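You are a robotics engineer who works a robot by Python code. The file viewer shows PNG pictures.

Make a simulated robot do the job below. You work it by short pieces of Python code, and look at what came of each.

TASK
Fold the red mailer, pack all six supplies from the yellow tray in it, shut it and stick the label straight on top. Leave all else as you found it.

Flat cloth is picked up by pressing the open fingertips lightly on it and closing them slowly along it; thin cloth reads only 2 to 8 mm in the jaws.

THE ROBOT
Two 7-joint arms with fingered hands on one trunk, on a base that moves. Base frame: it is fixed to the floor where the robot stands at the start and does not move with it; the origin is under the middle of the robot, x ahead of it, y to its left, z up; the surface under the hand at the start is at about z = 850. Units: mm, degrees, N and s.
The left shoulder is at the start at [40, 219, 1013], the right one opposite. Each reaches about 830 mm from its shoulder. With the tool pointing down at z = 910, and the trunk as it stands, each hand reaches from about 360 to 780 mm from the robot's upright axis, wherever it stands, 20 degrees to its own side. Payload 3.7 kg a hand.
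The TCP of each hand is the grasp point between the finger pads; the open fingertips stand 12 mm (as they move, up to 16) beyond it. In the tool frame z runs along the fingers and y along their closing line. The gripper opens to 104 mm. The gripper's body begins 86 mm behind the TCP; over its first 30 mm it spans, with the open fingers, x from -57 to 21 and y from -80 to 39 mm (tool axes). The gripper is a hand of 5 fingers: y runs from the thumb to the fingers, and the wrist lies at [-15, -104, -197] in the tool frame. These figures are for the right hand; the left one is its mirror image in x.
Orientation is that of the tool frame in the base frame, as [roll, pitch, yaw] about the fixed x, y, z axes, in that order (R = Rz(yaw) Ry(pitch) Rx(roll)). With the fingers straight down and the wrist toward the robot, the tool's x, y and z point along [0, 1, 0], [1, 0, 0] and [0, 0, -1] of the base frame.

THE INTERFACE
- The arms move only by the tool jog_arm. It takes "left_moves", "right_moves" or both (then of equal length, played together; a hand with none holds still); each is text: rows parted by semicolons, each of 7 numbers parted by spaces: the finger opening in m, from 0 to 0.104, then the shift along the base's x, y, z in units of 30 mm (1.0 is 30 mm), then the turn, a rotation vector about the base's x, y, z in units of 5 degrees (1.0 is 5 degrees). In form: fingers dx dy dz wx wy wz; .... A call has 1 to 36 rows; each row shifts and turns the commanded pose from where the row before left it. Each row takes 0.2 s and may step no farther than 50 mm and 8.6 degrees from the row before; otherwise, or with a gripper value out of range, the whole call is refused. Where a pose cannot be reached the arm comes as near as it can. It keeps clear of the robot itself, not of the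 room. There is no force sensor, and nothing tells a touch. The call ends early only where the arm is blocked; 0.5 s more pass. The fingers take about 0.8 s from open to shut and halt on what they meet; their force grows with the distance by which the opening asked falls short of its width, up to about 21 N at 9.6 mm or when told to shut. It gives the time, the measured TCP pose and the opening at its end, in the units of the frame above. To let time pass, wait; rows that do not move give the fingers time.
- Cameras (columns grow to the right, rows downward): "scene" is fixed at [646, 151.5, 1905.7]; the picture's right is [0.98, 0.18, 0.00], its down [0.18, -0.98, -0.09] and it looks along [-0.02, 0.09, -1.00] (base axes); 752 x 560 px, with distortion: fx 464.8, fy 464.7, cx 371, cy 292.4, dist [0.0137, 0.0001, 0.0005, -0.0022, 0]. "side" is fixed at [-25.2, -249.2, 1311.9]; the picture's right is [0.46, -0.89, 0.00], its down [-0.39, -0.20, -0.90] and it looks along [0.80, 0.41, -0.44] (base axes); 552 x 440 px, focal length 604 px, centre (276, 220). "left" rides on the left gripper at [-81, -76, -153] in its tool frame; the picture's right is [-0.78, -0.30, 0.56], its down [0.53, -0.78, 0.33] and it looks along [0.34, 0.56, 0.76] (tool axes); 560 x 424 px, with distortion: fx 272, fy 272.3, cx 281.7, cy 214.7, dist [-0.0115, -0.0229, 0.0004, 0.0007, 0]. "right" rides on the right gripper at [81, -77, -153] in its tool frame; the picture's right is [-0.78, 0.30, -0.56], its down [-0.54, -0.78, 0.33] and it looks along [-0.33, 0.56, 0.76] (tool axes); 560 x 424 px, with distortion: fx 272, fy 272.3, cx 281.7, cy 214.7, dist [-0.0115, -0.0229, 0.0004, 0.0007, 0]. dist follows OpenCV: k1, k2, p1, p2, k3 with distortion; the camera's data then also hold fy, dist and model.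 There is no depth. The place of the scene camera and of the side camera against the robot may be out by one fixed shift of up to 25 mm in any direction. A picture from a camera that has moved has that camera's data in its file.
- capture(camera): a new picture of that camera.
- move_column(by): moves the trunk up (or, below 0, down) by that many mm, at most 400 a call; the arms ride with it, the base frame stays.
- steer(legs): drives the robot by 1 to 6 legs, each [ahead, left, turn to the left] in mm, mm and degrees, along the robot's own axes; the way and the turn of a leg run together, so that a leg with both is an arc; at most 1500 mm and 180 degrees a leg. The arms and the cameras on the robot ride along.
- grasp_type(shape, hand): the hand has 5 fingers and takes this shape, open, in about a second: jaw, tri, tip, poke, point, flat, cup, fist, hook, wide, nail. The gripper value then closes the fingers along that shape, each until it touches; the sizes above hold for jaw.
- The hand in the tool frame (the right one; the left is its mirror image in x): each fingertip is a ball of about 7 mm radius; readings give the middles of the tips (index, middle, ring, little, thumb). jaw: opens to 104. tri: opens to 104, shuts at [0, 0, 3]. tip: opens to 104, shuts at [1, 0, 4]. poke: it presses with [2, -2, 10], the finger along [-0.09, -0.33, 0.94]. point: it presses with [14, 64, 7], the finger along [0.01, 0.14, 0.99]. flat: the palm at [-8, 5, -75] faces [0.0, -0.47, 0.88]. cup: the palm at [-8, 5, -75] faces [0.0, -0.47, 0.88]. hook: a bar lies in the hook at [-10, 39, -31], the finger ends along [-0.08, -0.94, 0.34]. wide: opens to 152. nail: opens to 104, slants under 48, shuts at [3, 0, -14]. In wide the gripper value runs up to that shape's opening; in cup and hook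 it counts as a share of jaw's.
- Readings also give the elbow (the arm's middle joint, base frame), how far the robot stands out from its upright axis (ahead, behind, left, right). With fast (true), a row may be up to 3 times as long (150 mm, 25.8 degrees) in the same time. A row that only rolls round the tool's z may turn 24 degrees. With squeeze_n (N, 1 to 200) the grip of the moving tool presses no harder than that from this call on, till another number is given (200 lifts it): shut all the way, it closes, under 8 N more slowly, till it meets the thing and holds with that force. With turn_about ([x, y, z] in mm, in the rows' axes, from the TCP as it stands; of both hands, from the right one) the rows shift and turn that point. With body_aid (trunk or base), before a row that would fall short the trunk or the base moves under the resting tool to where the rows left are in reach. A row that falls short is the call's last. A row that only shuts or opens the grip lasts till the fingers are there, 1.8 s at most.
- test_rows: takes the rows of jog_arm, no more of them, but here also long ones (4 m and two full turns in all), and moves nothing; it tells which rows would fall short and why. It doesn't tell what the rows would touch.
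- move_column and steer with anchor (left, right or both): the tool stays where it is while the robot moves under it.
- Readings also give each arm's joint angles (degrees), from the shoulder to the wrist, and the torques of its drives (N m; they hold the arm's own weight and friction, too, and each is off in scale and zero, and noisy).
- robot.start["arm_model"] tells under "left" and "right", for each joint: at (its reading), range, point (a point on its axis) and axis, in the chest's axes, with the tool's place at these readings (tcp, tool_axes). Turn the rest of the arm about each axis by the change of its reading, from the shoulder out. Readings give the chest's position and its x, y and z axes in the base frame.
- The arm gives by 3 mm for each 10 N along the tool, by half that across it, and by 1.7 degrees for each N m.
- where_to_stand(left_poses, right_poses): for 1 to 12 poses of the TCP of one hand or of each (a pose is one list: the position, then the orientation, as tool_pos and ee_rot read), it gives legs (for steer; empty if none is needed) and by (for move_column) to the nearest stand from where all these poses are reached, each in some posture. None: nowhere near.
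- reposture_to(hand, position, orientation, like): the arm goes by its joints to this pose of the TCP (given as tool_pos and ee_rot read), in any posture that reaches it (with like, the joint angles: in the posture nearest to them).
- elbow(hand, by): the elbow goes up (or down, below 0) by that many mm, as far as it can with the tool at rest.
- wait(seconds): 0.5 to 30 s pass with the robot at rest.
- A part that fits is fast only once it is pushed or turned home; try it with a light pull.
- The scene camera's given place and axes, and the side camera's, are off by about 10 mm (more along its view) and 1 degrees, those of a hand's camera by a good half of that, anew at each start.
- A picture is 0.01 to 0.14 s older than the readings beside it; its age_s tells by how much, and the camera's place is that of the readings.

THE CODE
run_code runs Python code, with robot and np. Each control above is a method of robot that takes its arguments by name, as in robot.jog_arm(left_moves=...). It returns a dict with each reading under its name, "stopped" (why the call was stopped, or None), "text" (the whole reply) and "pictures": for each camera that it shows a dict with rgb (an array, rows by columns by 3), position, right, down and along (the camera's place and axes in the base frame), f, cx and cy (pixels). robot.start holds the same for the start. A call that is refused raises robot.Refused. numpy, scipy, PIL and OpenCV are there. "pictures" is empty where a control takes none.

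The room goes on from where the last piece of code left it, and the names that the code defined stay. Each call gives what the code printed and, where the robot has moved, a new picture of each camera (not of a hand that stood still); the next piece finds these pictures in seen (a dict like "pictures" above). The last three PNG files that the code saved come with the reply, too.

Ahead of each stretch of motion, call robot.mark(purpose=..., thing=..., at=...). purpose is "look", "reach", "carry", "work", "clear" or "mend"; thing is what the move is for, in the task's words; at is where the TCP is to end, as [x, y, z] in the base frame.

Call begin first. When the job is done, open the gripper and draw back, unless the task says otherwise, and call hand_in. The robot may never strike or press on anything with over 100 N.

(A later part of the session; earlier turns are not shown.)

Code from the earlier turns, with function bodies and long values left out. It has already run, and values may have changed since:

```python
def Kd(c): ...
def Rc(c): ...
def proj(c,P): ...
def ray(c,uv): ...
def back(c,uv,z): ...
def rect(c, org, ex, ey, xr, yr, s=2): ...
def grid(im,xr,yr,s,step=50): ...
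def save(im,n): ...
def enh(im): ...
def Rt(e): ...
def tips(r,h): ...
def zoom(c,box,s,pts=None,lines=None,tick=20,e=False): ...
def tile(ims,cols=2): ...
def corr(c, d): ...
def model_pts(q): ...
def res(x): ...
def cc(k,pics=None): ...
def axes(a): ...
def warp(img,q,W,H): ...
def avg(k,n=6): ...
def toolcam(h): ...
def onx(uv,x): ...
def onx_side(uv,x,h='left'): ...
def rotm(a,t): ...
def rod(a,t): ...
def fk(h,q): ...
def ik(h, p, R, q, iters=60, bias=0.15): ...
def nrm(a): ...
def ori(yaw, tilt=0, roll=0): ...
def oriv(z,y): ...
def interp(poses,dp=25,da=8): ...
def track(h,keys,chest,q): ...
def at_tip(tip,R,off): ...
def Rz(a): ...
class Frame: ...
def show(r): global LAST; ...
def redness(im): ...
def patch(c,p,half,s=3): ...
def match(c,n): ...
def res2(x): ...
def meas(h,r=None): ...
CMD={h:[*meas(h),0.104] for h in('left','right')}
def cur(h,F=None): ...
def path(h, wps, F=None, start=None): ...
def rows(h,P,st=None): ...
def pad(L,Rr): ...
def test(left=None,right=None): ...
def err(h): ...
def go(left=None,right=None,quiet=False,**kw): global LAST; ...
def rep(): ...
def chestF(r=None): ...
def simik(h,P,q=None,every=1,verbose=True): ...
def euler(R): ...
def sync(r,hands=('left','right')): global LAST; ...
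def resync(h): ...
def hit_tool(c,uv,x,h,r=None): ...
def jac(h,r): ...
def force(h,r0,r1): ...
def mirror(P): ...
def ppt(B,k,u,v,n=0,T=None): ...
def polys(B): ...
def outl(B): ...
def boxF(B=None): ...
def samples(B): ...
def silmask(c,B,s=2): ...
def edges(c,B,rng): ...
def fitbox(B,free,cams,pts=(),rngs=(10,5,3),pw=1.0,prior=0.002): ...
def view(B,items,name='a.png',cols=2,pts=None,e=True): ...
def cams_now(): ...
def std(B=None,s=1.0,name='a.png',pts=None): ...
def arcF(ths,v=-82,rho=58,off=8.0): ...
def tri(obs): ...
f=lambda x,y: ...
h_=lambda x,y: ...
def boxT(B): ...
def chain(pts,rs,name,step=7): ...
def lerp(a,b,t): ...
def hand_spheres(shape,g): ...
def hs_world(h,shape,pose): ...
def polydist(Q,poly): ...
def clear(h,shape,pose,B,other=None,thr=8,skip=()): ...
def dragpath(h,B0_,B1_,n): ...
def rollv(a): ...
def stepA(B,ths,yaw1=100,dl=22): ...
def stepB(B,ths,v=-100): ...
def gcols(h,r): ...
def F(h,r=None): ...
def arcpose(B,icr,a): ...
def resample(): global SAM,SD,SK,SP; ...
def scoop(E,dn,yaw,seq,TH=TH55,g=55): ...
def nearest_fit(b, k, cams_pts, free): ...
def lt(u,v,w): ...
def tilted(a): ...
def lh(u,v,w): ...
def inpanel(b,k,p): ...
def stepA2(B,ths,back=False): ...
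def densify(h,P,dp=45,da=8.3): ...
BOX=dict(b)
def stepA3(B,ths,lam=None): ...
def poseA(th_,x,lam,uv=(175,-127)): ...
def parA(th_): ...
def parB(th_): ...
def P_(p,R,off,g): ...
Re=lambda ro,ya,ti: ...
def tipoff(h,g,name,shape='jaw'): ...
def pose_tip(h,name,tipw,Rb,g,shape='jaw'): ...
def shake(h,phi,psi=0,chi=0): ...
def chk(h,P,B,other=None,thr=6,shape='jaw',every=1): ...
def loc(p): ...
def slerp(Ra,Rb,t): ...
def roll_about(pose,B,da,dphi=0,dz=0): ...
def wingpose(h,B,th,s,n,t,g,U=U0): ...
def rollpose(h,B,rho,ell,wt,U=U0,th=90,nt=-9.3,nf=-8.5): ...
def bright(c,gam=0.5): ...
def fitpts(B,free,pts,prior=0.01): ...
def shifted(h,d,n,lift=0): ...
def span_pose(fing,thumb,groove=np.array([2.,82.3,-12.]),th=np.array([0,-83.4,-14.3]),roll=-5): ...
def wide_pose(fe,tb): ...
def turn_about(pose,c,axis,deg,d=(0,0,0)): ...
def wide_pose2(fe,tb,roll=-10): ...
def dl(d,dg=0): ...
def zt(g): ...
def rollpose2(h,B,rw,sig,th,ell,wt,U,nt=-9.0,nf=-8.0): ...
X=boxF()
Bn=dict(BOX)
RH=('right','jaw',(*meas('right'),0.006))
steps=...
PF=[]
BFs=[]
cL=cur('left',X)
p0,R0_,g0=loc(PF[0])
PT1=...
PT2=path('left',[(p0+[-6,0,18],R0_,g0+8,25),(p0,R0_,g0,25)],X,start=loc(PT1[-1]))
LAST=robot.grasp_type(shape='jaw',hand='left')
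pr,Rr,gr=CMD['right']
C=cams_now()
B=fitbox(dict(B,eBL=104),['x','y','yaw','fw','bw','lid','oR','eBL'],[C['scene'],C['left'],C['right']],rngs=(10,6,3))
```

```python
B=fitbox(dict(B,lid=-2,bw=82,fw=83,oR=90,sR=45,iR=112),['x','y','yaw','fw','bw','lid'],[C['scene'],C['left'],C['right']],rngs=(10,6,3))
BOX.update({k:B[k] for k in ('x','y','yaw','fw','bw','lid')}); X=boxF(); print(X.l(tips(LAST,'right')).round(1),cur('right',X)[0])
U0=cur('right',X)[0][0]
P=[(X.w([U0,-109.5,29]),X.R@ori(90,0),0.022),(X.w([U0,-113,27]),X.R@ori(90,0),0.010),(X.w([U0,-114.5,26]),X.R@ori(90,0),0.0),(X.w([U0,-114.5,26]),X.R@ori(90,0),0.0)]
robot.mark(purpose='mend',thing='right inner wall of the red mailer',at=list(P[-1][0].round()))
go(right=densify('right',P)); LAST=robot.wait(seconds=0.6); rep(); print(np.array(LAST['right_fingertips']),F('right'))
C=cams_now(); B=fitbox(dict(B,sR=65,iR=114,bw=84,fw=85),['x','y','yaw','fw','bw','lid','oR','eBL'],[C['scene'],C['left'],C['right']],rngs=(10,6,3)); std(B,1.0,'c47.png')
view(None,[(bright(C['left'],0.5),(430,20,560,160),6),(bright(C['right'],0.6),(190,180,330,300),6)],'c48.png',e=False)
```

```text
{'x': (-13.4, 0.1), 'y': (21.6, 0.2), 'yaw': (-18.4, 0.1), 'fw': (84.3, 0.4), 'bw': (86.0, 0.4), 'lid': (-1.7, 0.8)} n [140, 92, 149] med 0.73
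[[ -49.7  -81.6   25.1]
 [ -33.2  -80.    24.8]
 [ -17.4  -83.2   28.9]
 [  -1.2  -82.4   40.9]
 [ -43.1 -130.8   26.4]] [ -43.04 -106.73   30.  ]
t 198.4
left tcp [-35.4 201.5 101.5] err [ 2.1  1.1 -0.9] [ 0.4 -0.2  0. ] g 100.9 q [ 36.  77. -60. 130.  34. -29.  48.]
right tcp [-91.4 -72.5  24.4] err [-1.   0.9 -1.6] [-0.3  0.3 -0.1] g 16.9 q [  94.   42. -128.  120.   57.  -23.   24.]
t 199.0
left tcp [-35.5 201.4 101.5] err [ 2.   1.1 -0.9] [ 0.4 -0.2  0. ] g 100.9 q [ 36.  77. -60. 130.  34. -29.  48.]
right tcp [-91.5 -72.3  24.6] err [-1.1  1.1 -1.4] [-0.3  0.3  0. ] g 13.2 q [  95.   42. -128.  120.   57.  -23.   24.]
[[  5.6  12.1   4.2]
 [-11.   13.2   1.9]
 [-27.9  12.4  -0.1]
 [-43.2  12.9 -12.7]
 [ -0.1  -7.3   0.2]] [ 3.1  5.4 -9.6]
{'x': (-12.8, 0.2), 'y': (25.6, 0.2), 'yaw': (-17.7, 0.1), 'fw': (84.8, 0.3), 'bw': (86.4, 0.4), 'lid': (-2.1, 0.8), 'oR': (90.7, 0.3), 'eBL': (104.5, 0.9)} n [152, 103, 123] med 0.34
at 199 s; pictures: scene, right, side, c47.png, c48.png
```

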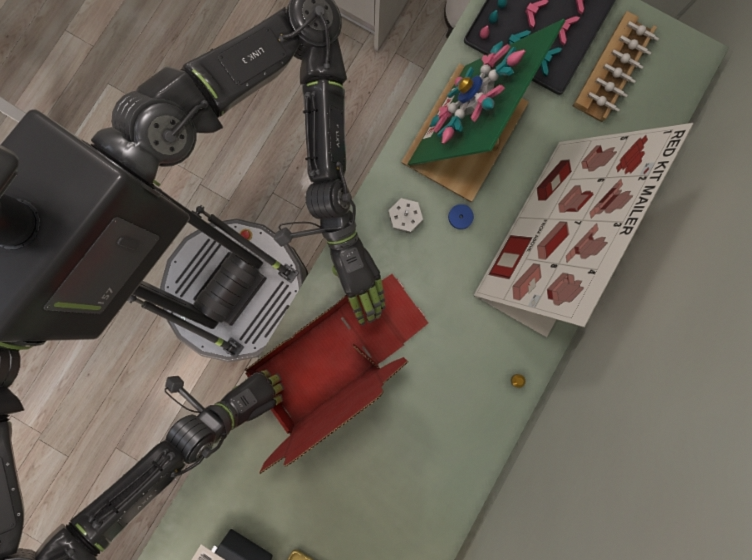

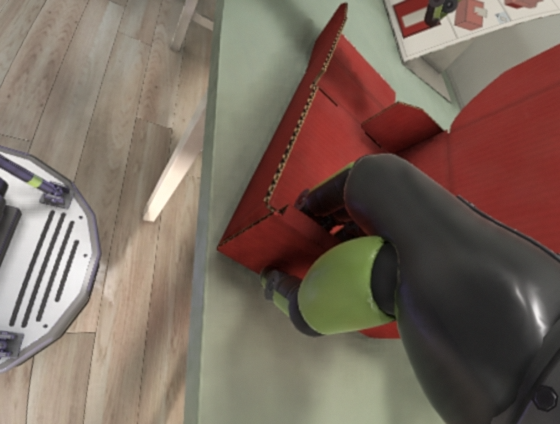

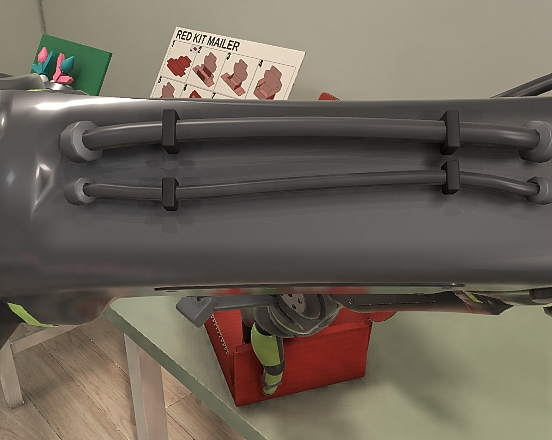

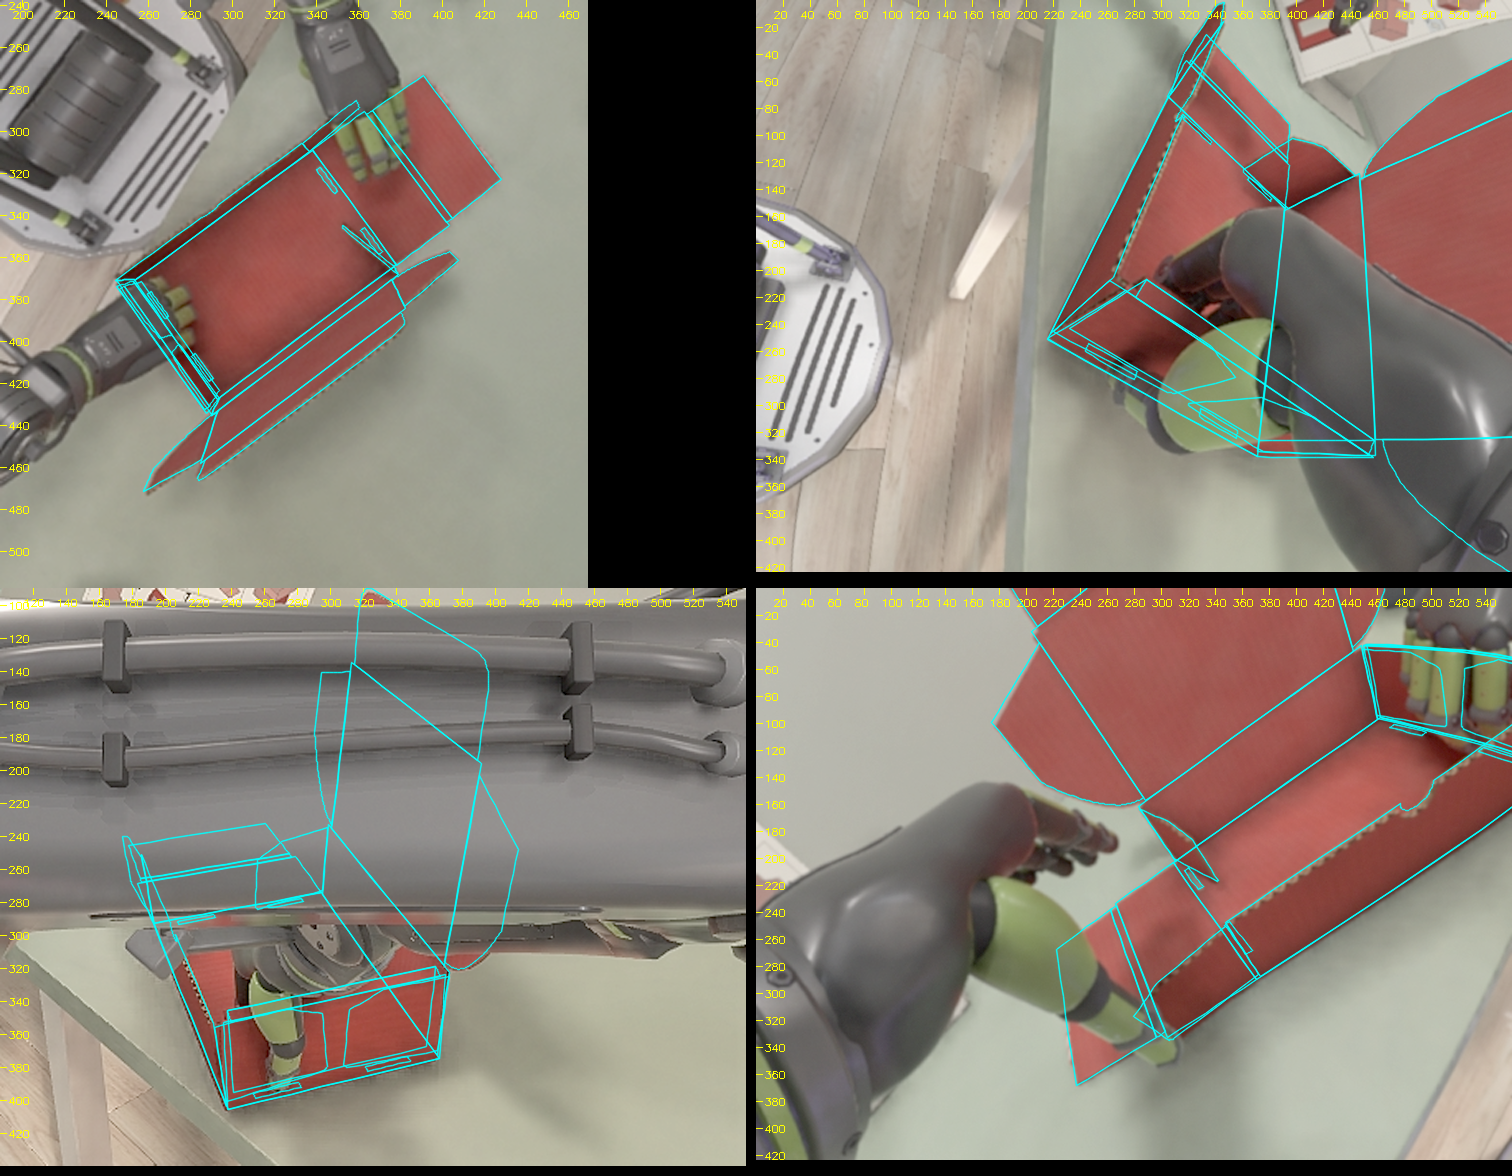

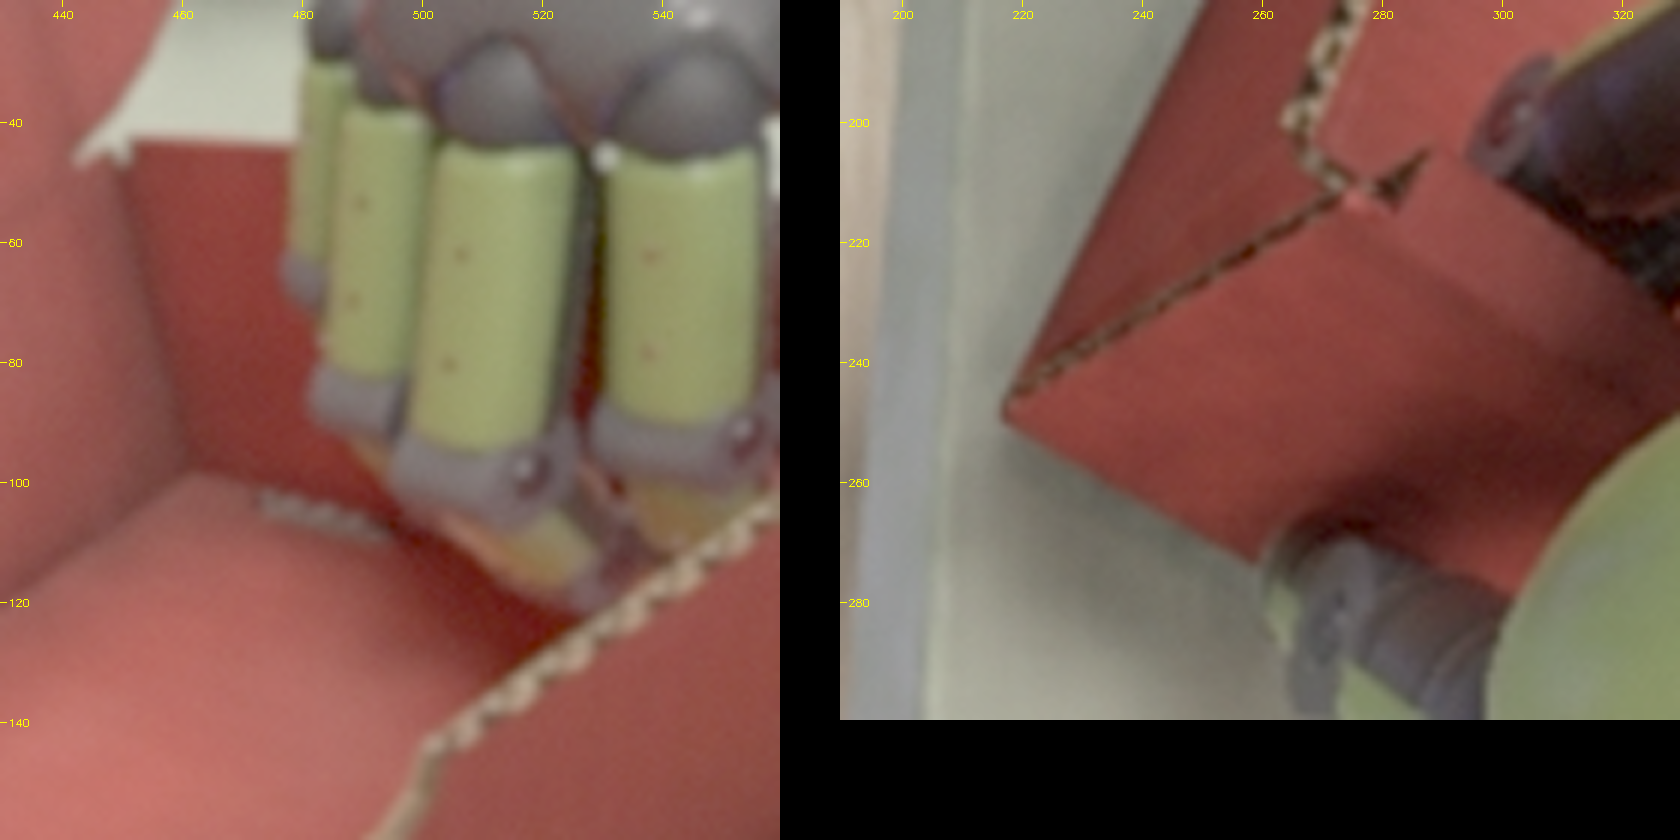

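```python
BOX.update({k:B[k] for k in ('x','y','yaw','fw','bw','lid','oR','eBL','sR','iR','eFL')}); X=boxF(); Bn=dict(BOX)
RH=('right','jaw',(*meas('right'),0.008)); print(X.l(tips(LAST,'right')).round(1))
for yaw in (-25,-35,-45):
  for tl,ro in ((0,0),(8,0),(8,-8),(8,8),(15,0)):
    p=pose_tip('left','ixtip',X.w([42,-113.5,83]),ori(yaw,tl,ro),104)
    print(yaw,tl,ro,clear('left','jaw',p,Bn,other=RH,thr=12), simik('left',[p],verbose=False)[0][0].round())
```

```text
[[ -50.7 -105.    20.3]
 [ -34.1 -104.1   22.6]
 [ -17.2 -105.1   24.5]
 [  -1.8 -104.7   37.1]
 [ -45.2 -124.5   24.5]]
-25 0 0 {'eBR': (7, 'ixtip'), 'oR': (4, 'ixtip'), 'sR': (-1, 'ixtip'), 'iR': (1, 'ixtip'), 'other': (0, 'th2')} [ 60.  21. -76. 114.  40. -76.  44.]
-25 8 0 {'eBR': (7, 'ixtip'), 'oR': (4, 'ixtip'), 'sR': (-1, 'ixtip'), 'iR': (1, 'ixtip'), 'other': (-5, 'ix0')} [ 51.  24. -73. 118.  28. -71.  43.]
-25 8 -8 {'fw': (11, 'thtip'), 'eBR': (7, 'ixtip'), 'oR': (4, 'ixtip'), 'sR': (-1, 'ixtip'), 'iR': (1, 'ixtip'), 'other': (-3, 'ix1')} [ 50.  26. -70. 117.  35. -65.  42.]
-25 8 8 {'eBR': (7, 'ixtip'), 'oR': (4, 'ixtip'), 'sR': (-1, 'ixtip'), 'iR': (1, 'ixtip'), 'other': (-9, 'ix0')} [ 52.  21. -76. 119.  22. -77.  42.]
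-25 15 0 {'eBR': (7, 'ixtip'), 'oR': (4, 'ixtip'), 'sR': (-1, 'ixtip'), 'iR': (1, 'ixtip'), 'other': (-10, 'ix0')} [ 44.  26. -71. 120.  19. -65.  42.]
-35 0 0 {'lid': (8, 'littip'), 'eBR': (7, 'ixtip'), 'oR': (4, 'ixtip'), 'sR': (-1, 'ixtip'), 'iR': (1, 'ixtip'), 'other': (2, 'ix1')} [ 61.  23. -75. 111.  48. -69.  30.]
-35 8 0 {'lid': (10, 'littip'), 'eBR': (7, 'ixtip'), 'oR': (4, 'ixtip'), 'sR': (-1, 'ixtip'), 'iR': (1, 'ixtip'), 'other': (-3, 'ix1')} [ 54.  27. -72. 115.  39. -62.  30.]
-35 8 -8 {'lid': (8, 'littip'), 'eBR': (7, 'ixtip'), 'oR': (4, 'ixtip'), 'sR': (-1, 'ixtip'), 'iR': (1, 'ixtip'), 'other': (0, 'ix1')} [ 54.  29. -72. 112.  48. -56.  28.]
-35 8 8 {'eBR': (7, 'ixtip'), 'oR': (4, 'ixtip'), 'sR': (-1, 'ixtip'), 'iR': (1, 'ixtip'), 'other': (-7, 'ix0')} [ 53.  25. -74. 117.  31. -68.  30.]
-35 15 0 {'eBR': (7, 'ixtip'), 'oR': (4, 'ixtip'), 'sR': (-1, 'ixtip'), 'iR': (1, 'ixtip'), 'other': (-7, 'ix1')} [ 49.  30. -72. 117.  32. -54.  31.]
-45 0 0 {'lid': (1, 'littip'), 'eBR': (7, 'ixtip'), 'oR': (4, 'ixtip'), 'sR': (-1, 'ixtip'), 'iR': (1, 'ixtip'), 'other': (4, 'ix1')} [ 62.  25. -75. 107.  58. -64.  15.]
-45 8 0 {'lid': (3, 'littip'), 'eBR': (7, 'ixtip'), 'oR': (4, 'ixtip'), 'sR': (-1, 'ixtip'), 'iR': (1, 'ixtip'), 'other': (0, 'ix1')} [ 58.  29. -75. 110.  53. -54.  15.]
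-45 8 -8 {'bw': (10, 'ringtip'), 'lid': (1, 'littip'), 'eBR': (7, 'ixtip'), 'oR': (4, 'ixtip'), 'sR': (-1, 'ixtip'), 'iR': (1, 'ixtip'), 'other': (4, 'ix1')} [ 58.  30. -74. 106.  64. -51.  11.]
-45 8 8 {'lid': (6, 'littip'), 'eBR': (7, 'ixtip'), 'oR': (4, 'ixtip'), 'sR': (-1, 'ixtip'), 'iR': (1, 'ixtip'), 'other': (-5, 'ix1')} [ 57.  28. -75. 114.  42. -59.  17.]
-45 15 0 {'lid': (5, 'littip'), 'eBR': (7, 'ixtip'), 'oR': (4, 'ixtip'), 'sR': (-1, 'ixtip'), 'iR': (1, 'ixtip'), 'other': (-4, 'ix1')} [ 53.  32. -74. 112.  49. -45.  14.]
at 199 s; pictures: none, as the robot has not moved
```

```python
pP=pose_tip('left','ixtip',X.w([46,-113.5,83.5]),ori(-35,-4,-4),104); p0,R0_,_=loc(pP); print(p0,clear('left','jaw',pP,Bn,other=RH,thr=12))
cL=cur('left',X)
PT=path('left',[([-25,90,112],slerp(cL[1],R0_,0.5),104,40),(p0+[0,50,16],R0_,104,40),(p0+[0,0,10],R0_,104,25)],X)
chk('left',PT,Bn,RH,thr=10)
P=densify('left',PT); t=test(left=P)
if 'every row is in reach' in t:
    robot.mark(purpose='reach',thing='top of the right side wall of the red mailer',at=list(P[-1][0].round()))
    go(left=P)
    C=cams_now(); B=fitbox(dict(Bn),['x','y','yaw','fw','bw','lid','oR'],[C['scene'],C['left'],C['right']],rngs=(6,3)); std(B,1.0,'c49.png')
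    tp=tips(LAST,'left'); print(boxF(B).l(tp).round(1))
    view(B,[(bright(C['left'],0.6),(200,130,360,270),6)],'c50.png',e=False,pts=list(tp))
```

```text
[  1.73 -74.54  90.77] {'bw': (12, 'ringtip'), 'lid': (1, 'littip'), 'eBR': (7, 'ixtip'), 'oR': (5, 'ixtip'), 'sR': (0, 'ixtip'), 'iR': (1, 'ixtip'), 'other': (9, 'th2')}
  left 5 [  2. -25. 107.] {'lid': (3, 'littip')}
  left 6 [  2. -41. 105.] {'lid': (3, 'littip')}
  left 7 [  2. -58. 103.] {'lid': (3, 'littip')}
  left 8 [  2. -75. 101.] {'lid': (2, 'littip'), 'sR': (10, 'ixtip')}
9 rows: every row is in reach
left fingertips at the last pose, as now bent (base frame): [[501.0, -65.0, 945.0], [518.0, -63.0, 943.0], [534.0, -61.0, 946.0], [549.0, -53.0, 963.0], [485.0, 50.0, 954.0]]
t 201.8
left tcp [-30.3 -45.8 102.4] err [3.4 0.2 1.6] [ 0.1 -0.  -0.2] g 100.9 q [ 66.  22. -75. 107.  59. -70.  28.]
right tcp [-91.2 -73.9  24.3] err [-0.8 -0.4 -1.7] [-0.4  0.3 -0.2] g 11.1 q [  95.   42. -128.  121.   58.  -23.   24.]
{'x': (-12.6, 0.2), 'y': (24.2, 0.2), 'yaw': (-17.9, 0.1), 'fw': (85.2, 0.3), 'bw': (85.5, 0.5), 'lid': (-1.2, 0.8), 'oR': (90.3, 0.4)} n [112, 30, 82] med 0.28
[[  47.1 -110.3   95.3]
 [  58.9  -97.7   93.8]
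 [  68.9  -83.9   96.5]
 [  74.7  -68.5  113.4]
 [ -44.4  -39.5  103.9]]
at 202 s; pictures: scene, left, side, c49.png, c50.png
```

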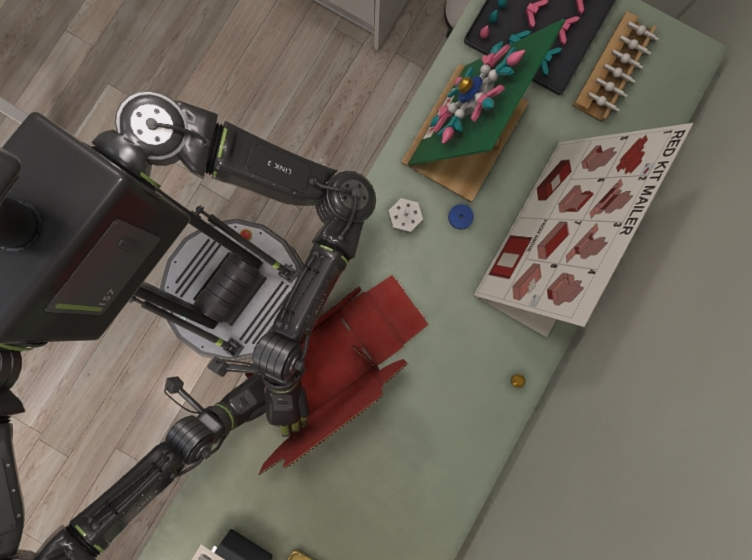

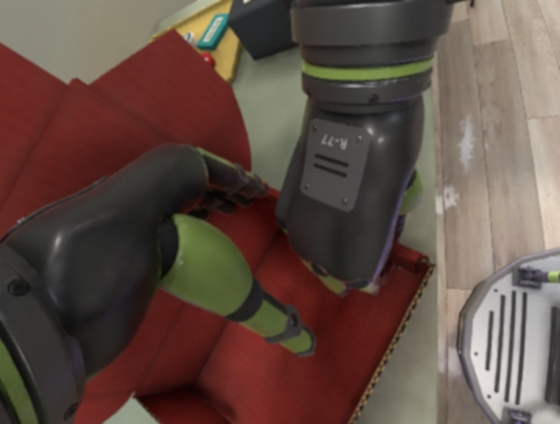

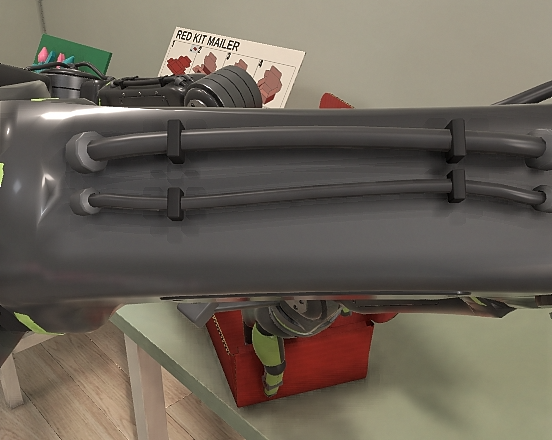

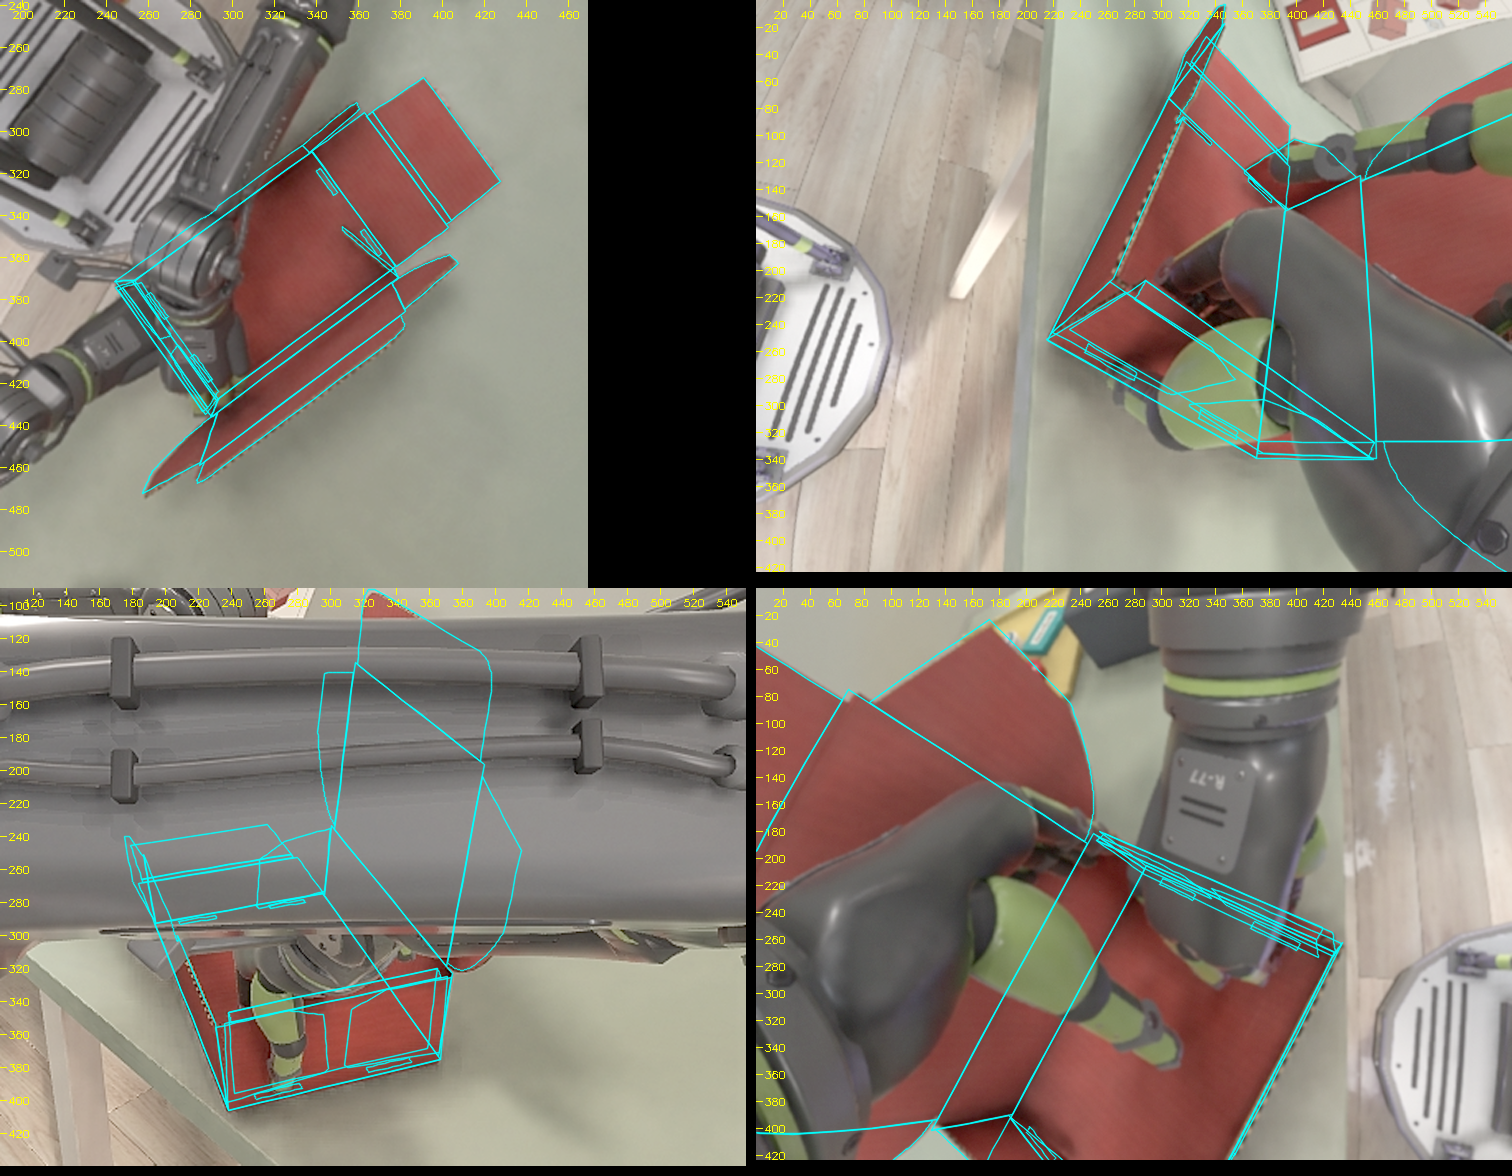

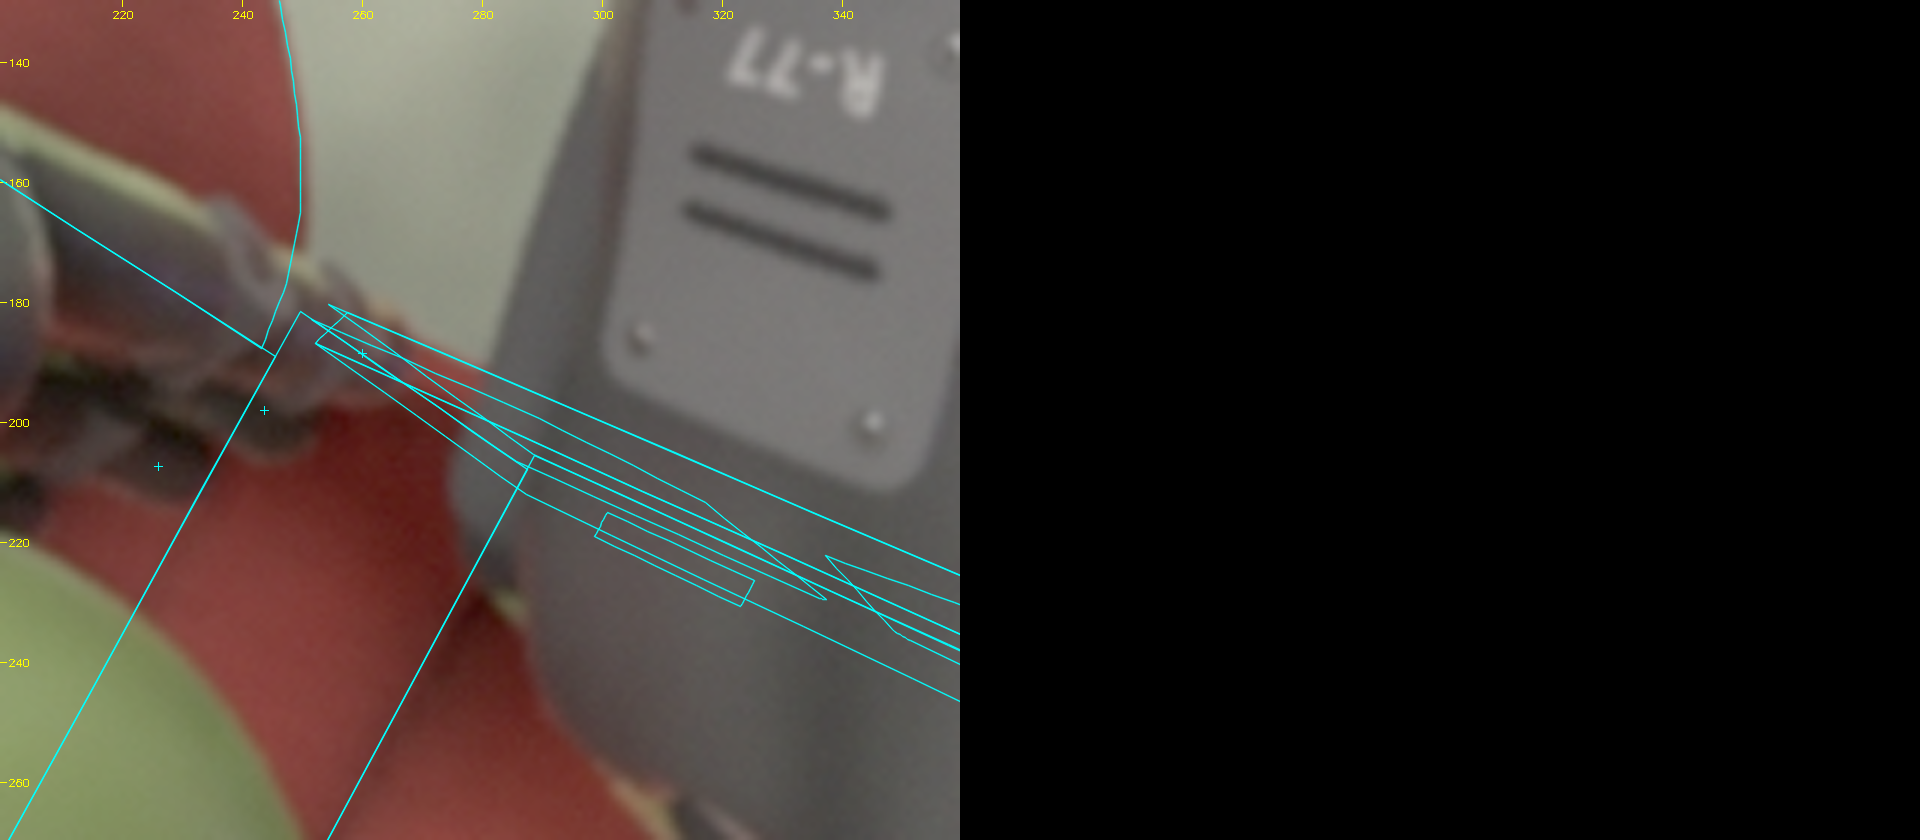

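```python
rep()
BOX.update({k:B[k] for k in ('x','y','yaw','fw','bw','lid','oR')}); X=boxF()
tp=X.l(tips(LAST,'left')); print(tp[0].round(1))
pl,Rl,gl=CMD['left']
d0=np.array([45,-113.3,0])-tp[0]*[1,1,0]
P=[(pl+X.R@(d0+[0,0,z]),Rl,gl) for z in (-6,-12,-17,-22,-26)]
t=test(left=P)
if 'every row is in reach' in t:
    robot.mark(purpose='work',thing='top of the right side wall of the red mailer',at=list(P[-1][0].round()))
    r=go(left=P); print(F('left'),F('right'),X.l(tips(LAST,'left')).round(1)); print([l for l in r['text'].split('\n') if ':' not in l or 'click' in l.lower()])
    C=cams_now()
    view(None,[(bright(C['left'],0.6),(200,130,460,300),3.5),(bright(C['right'],0.6),(200,170,330,290),6)],'c51.png',e=False)
```

```text
t 201.8
left tcp [-30.3 -45.8 102.4] err [3.4 0.2 1.6] [ 0.1 -0.  -0.2] g 100.9 q [ 66.  22. -75. 107.  59. -70.  28.]
right tcp [-91.2 -73.9  24.3] err [-0.8 -0.4 -1.7] [-0.4  0.3 -0.2] g 11.1 q [  95.   42. -128.  121.   58.  -23.   24.]
[  47.1 -110.3   95.3]
5 rows: every row is in reach
left fingertips at the last pose, as now bent (base frame): [[498.0, -65.0, 919.0], [515.0, -64.0, 917.0], [531.0, -62.0, 920.0], [546.0, -54.0, 937.0], [481.0, 49.0, 928.0]]
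t 203.3
left tcp [-35.5 -51.6  83. ] err [ 1.1 -3.4  8.2] [-1.1 -0.8 -0.6] g 101.7 q [ 64.  23. -76. 107.  55. -67.  28.]
right tcp [-91.3 -73.9  24.3] err [-0.9 -0.5 -1.7] [-0.4  0.3 -0.3] g 10.7 q [  95.   42. -128.  121.   58.  -23.   24.]
[  2.9   0.7 -11.9] [ 0.7  6.1 -9.6] [[  46.7 -120.    78.4]
 [  55.8 -105.4   76. ]
 [  65.8  -91.6   78.6]
 [  71.3  -75.9   95.3]
 [ -47.3  -46.3   83. ]]
[]
at 203 s; pictures: scene, left, side, c51.png
```

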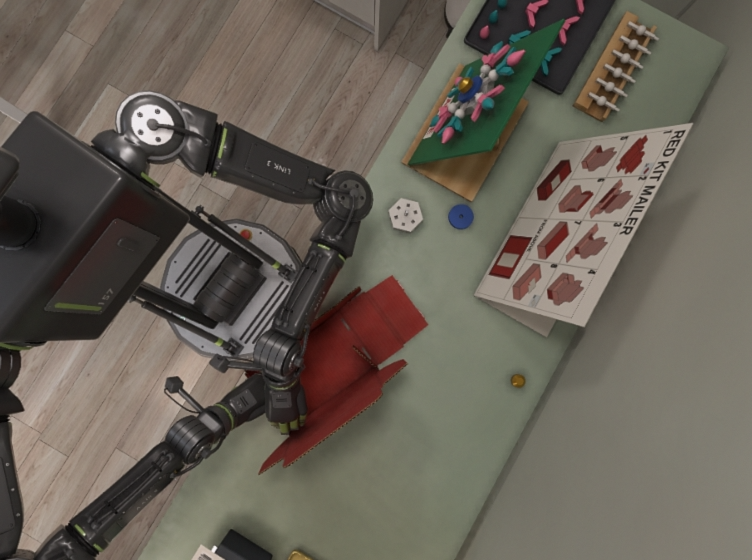

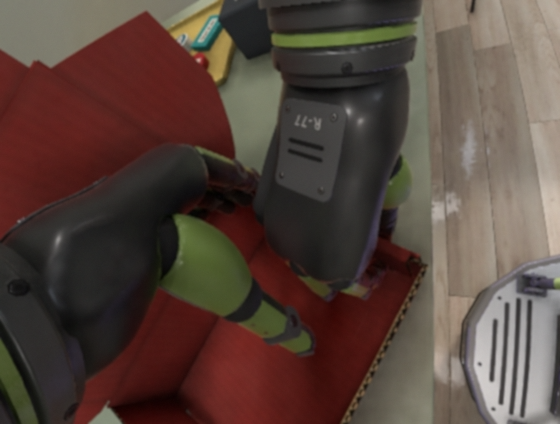

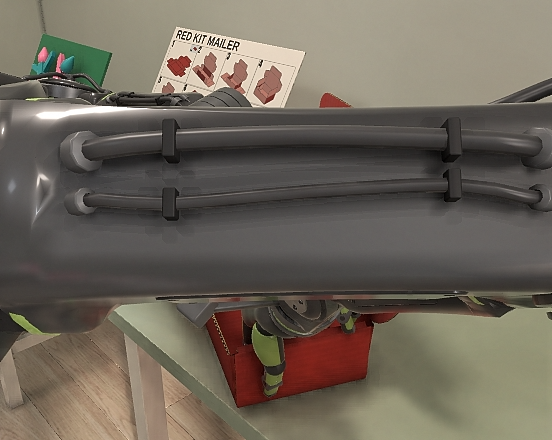

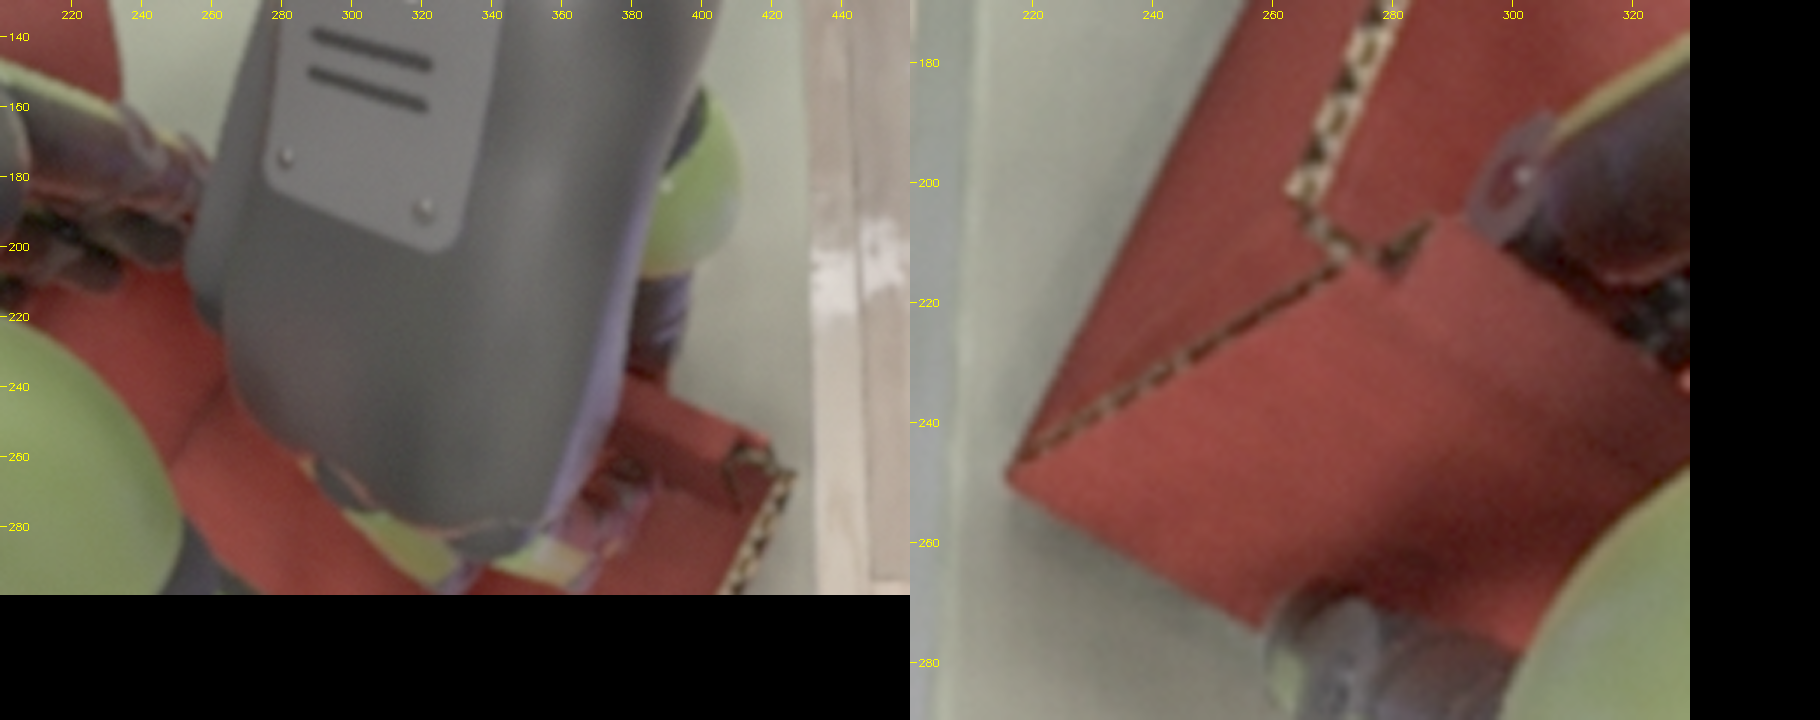

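```python
pr,Rr,gr=CMD['right']
robot.mark(purpose='work',thing='top of the right side wall of the red mailer',at=list(CMD['left'][0].round()))
go(right=[(pr,Rr,0.0)],squeeze_n=6,quiet=True)
pl,Rl,gl=CMD['left']; yv=Rl[:,1]*[1,1,0]
b0=pl+X.R@np.array([-1,3.0,0])
P=[(pl+[0,0,14],Rl,gl),(b0+[0,0,17],Rl,gl)]+[(b0+[0,0,14-z]-yv*0.55*max(0,z-2),Rl,gl) for z in (2,8,14,20)]
t=test(left=P)
if 'every row is in reach' in t:
    r=go(left=P); print(F('left'),F('right'),X.l(tips(LAST,'left')).round(1),np.array(LAST['left_fingertips'])[0])
    C=cams_now()
    view(None,[(bright(C['left'],0.6),(200,130,460,300),3.5),(bright(C['right'],0.6),(200,170,330,290),6)],'c52.png',e=False)
```

```text
6 rows: every row is in reach
left fingertips at the last pose, as now bent (base frame): [[497.0, -57.0, 914.0], [514.0, -50.0, 911.0], [530.0, -49.0, 914.0], [545.0, -42.0, 931.0], [481.0, 62.0, 922.0]]
t 205.8
left tcp [-37.6 -37.9  80.7] err [ 5.  -0.7 11.9] [-2.1 -1.7 -0.1] g 98.7 q [ 62.  25. -75. 110.  54. -66.  28.]
right tcp [-92.5 -72.2  23.7] err [-2.2  1.2 -2.3] [-0.4  0.3 -0.2] g 11.8 q [  95.   42. -128.  121.   58.  -23.   24.]
[  0.2  -1.  -19.1] [  3.5   8.4 -11.5] [[  42.8 -107.6   79.1]
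 [  49.8  -92.4   74.5]
 [  59.8  -78.6   77.7]
 [  67.4  -63.6   95.1]
 [ -53.8  -34.2   79.3]] [-6.  62.4  0.6]
at 206 s; pictures: scene, left, side, c52.png
```

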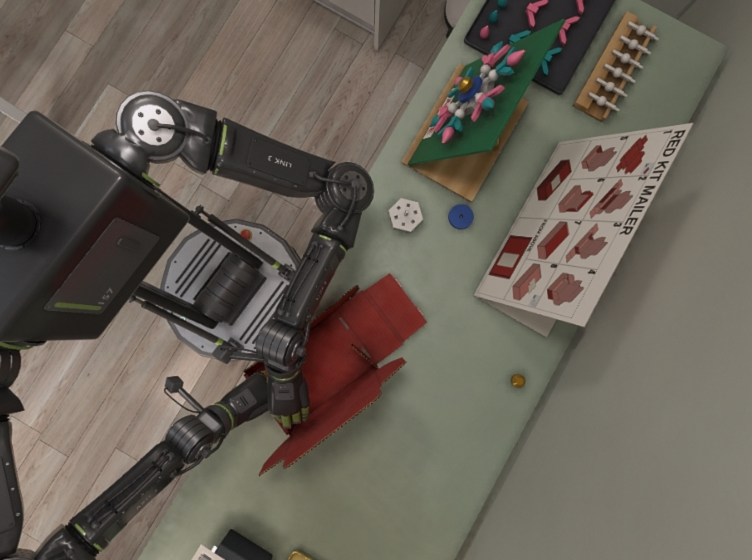

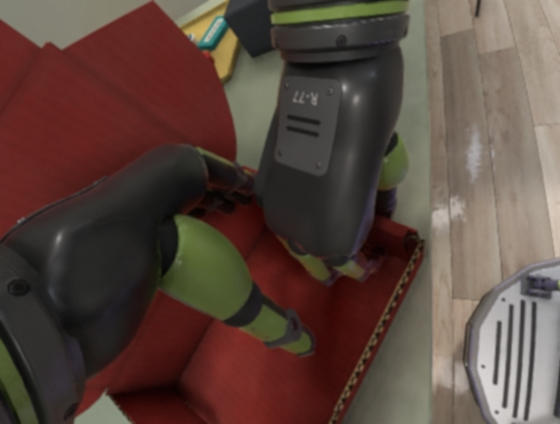

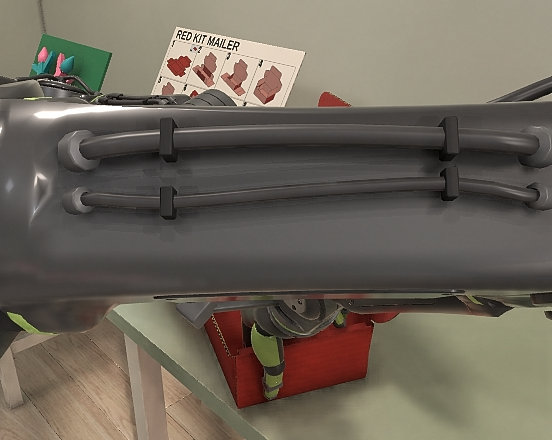

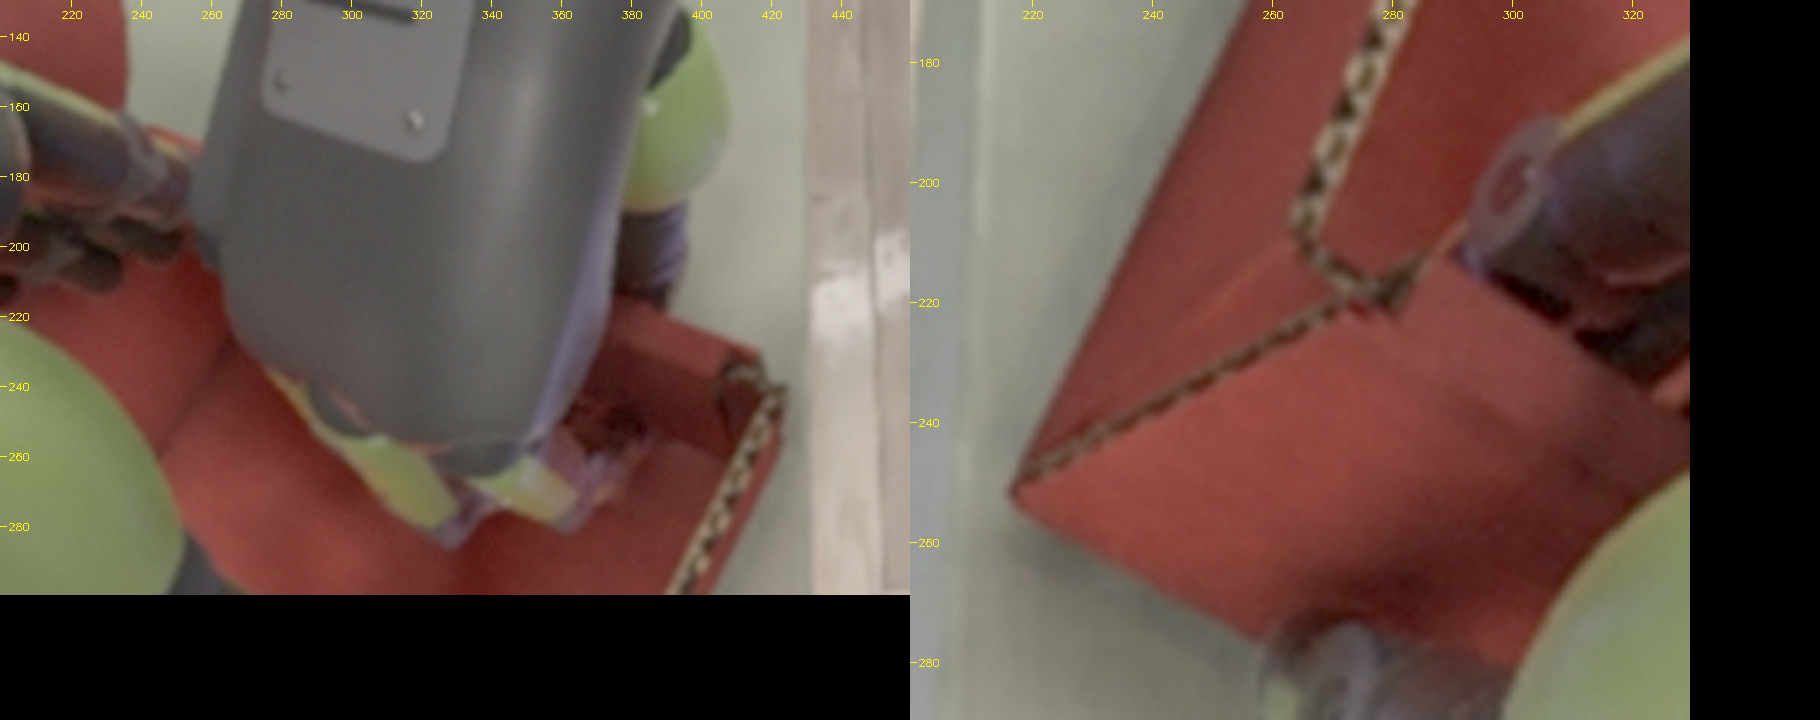

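```python
pl,Rl,gl=CMD['left']
P=[(pl+X.R@np.array([-1.5*k,-0.8*k,-4.5*k]),Rl,gl) for k in (1,2)]
r=go(left=P); print(F('left'),F('right'),X.l(tips(LAST,'left')).round(1),np.array(LAST['left_fingertips'])[0]); print(r['text'][-250:])
C=cams_now(); Cs_prev=C
view(None,[(bright(C['left'],0.6),(200,130,460,300),3.5),(bright(C['right'],0.6),(200,170,330,290),6)],'c53.png',e=False)
```

```text
t 207.6
left tcp [-38.2 -42.5  78.8] err [ 7.7 -4.8 19. ] [-3.6 -2.7 -0. ] g 98.8 q [ 61.  26. -75. 110.  52. -64.  29.]
right tcp [-92.5 -72.3  23.5] err [-2.1  1.2 -2.5] [-0.4  0.3 -0.2] g 10.5 q [  95.   42. -128.  120.   58.  -23.   24.]
[ -2.8   0.5 -31.1] [ 1.7  5.5 -7.7] [[  42.3 -110.1   77.5]
 [  50.8  -97.    74.5]
 [  60.6  -83.2   77.6]
 [  67.4  -67.2   95.2]
 [ -53.4  -37.3   76.3]] [-5.  60.   2.2]
vel left (down, up): [-459.0, 13.0]
robot x, y, heading: [141.4, 213.7, -25.0]
stands out: [493.0, 300.0, 405.0, 494.0]
chest position: [138.0, 215.9, 1222.4]
chest axes: [[0.9039, -0.4278, -0.0005], [0.4278, 0.9039, -0.0001], [0.0005, -0.0001, 1.0]]
at 208 s; pictures: scene, side, c53.png
```

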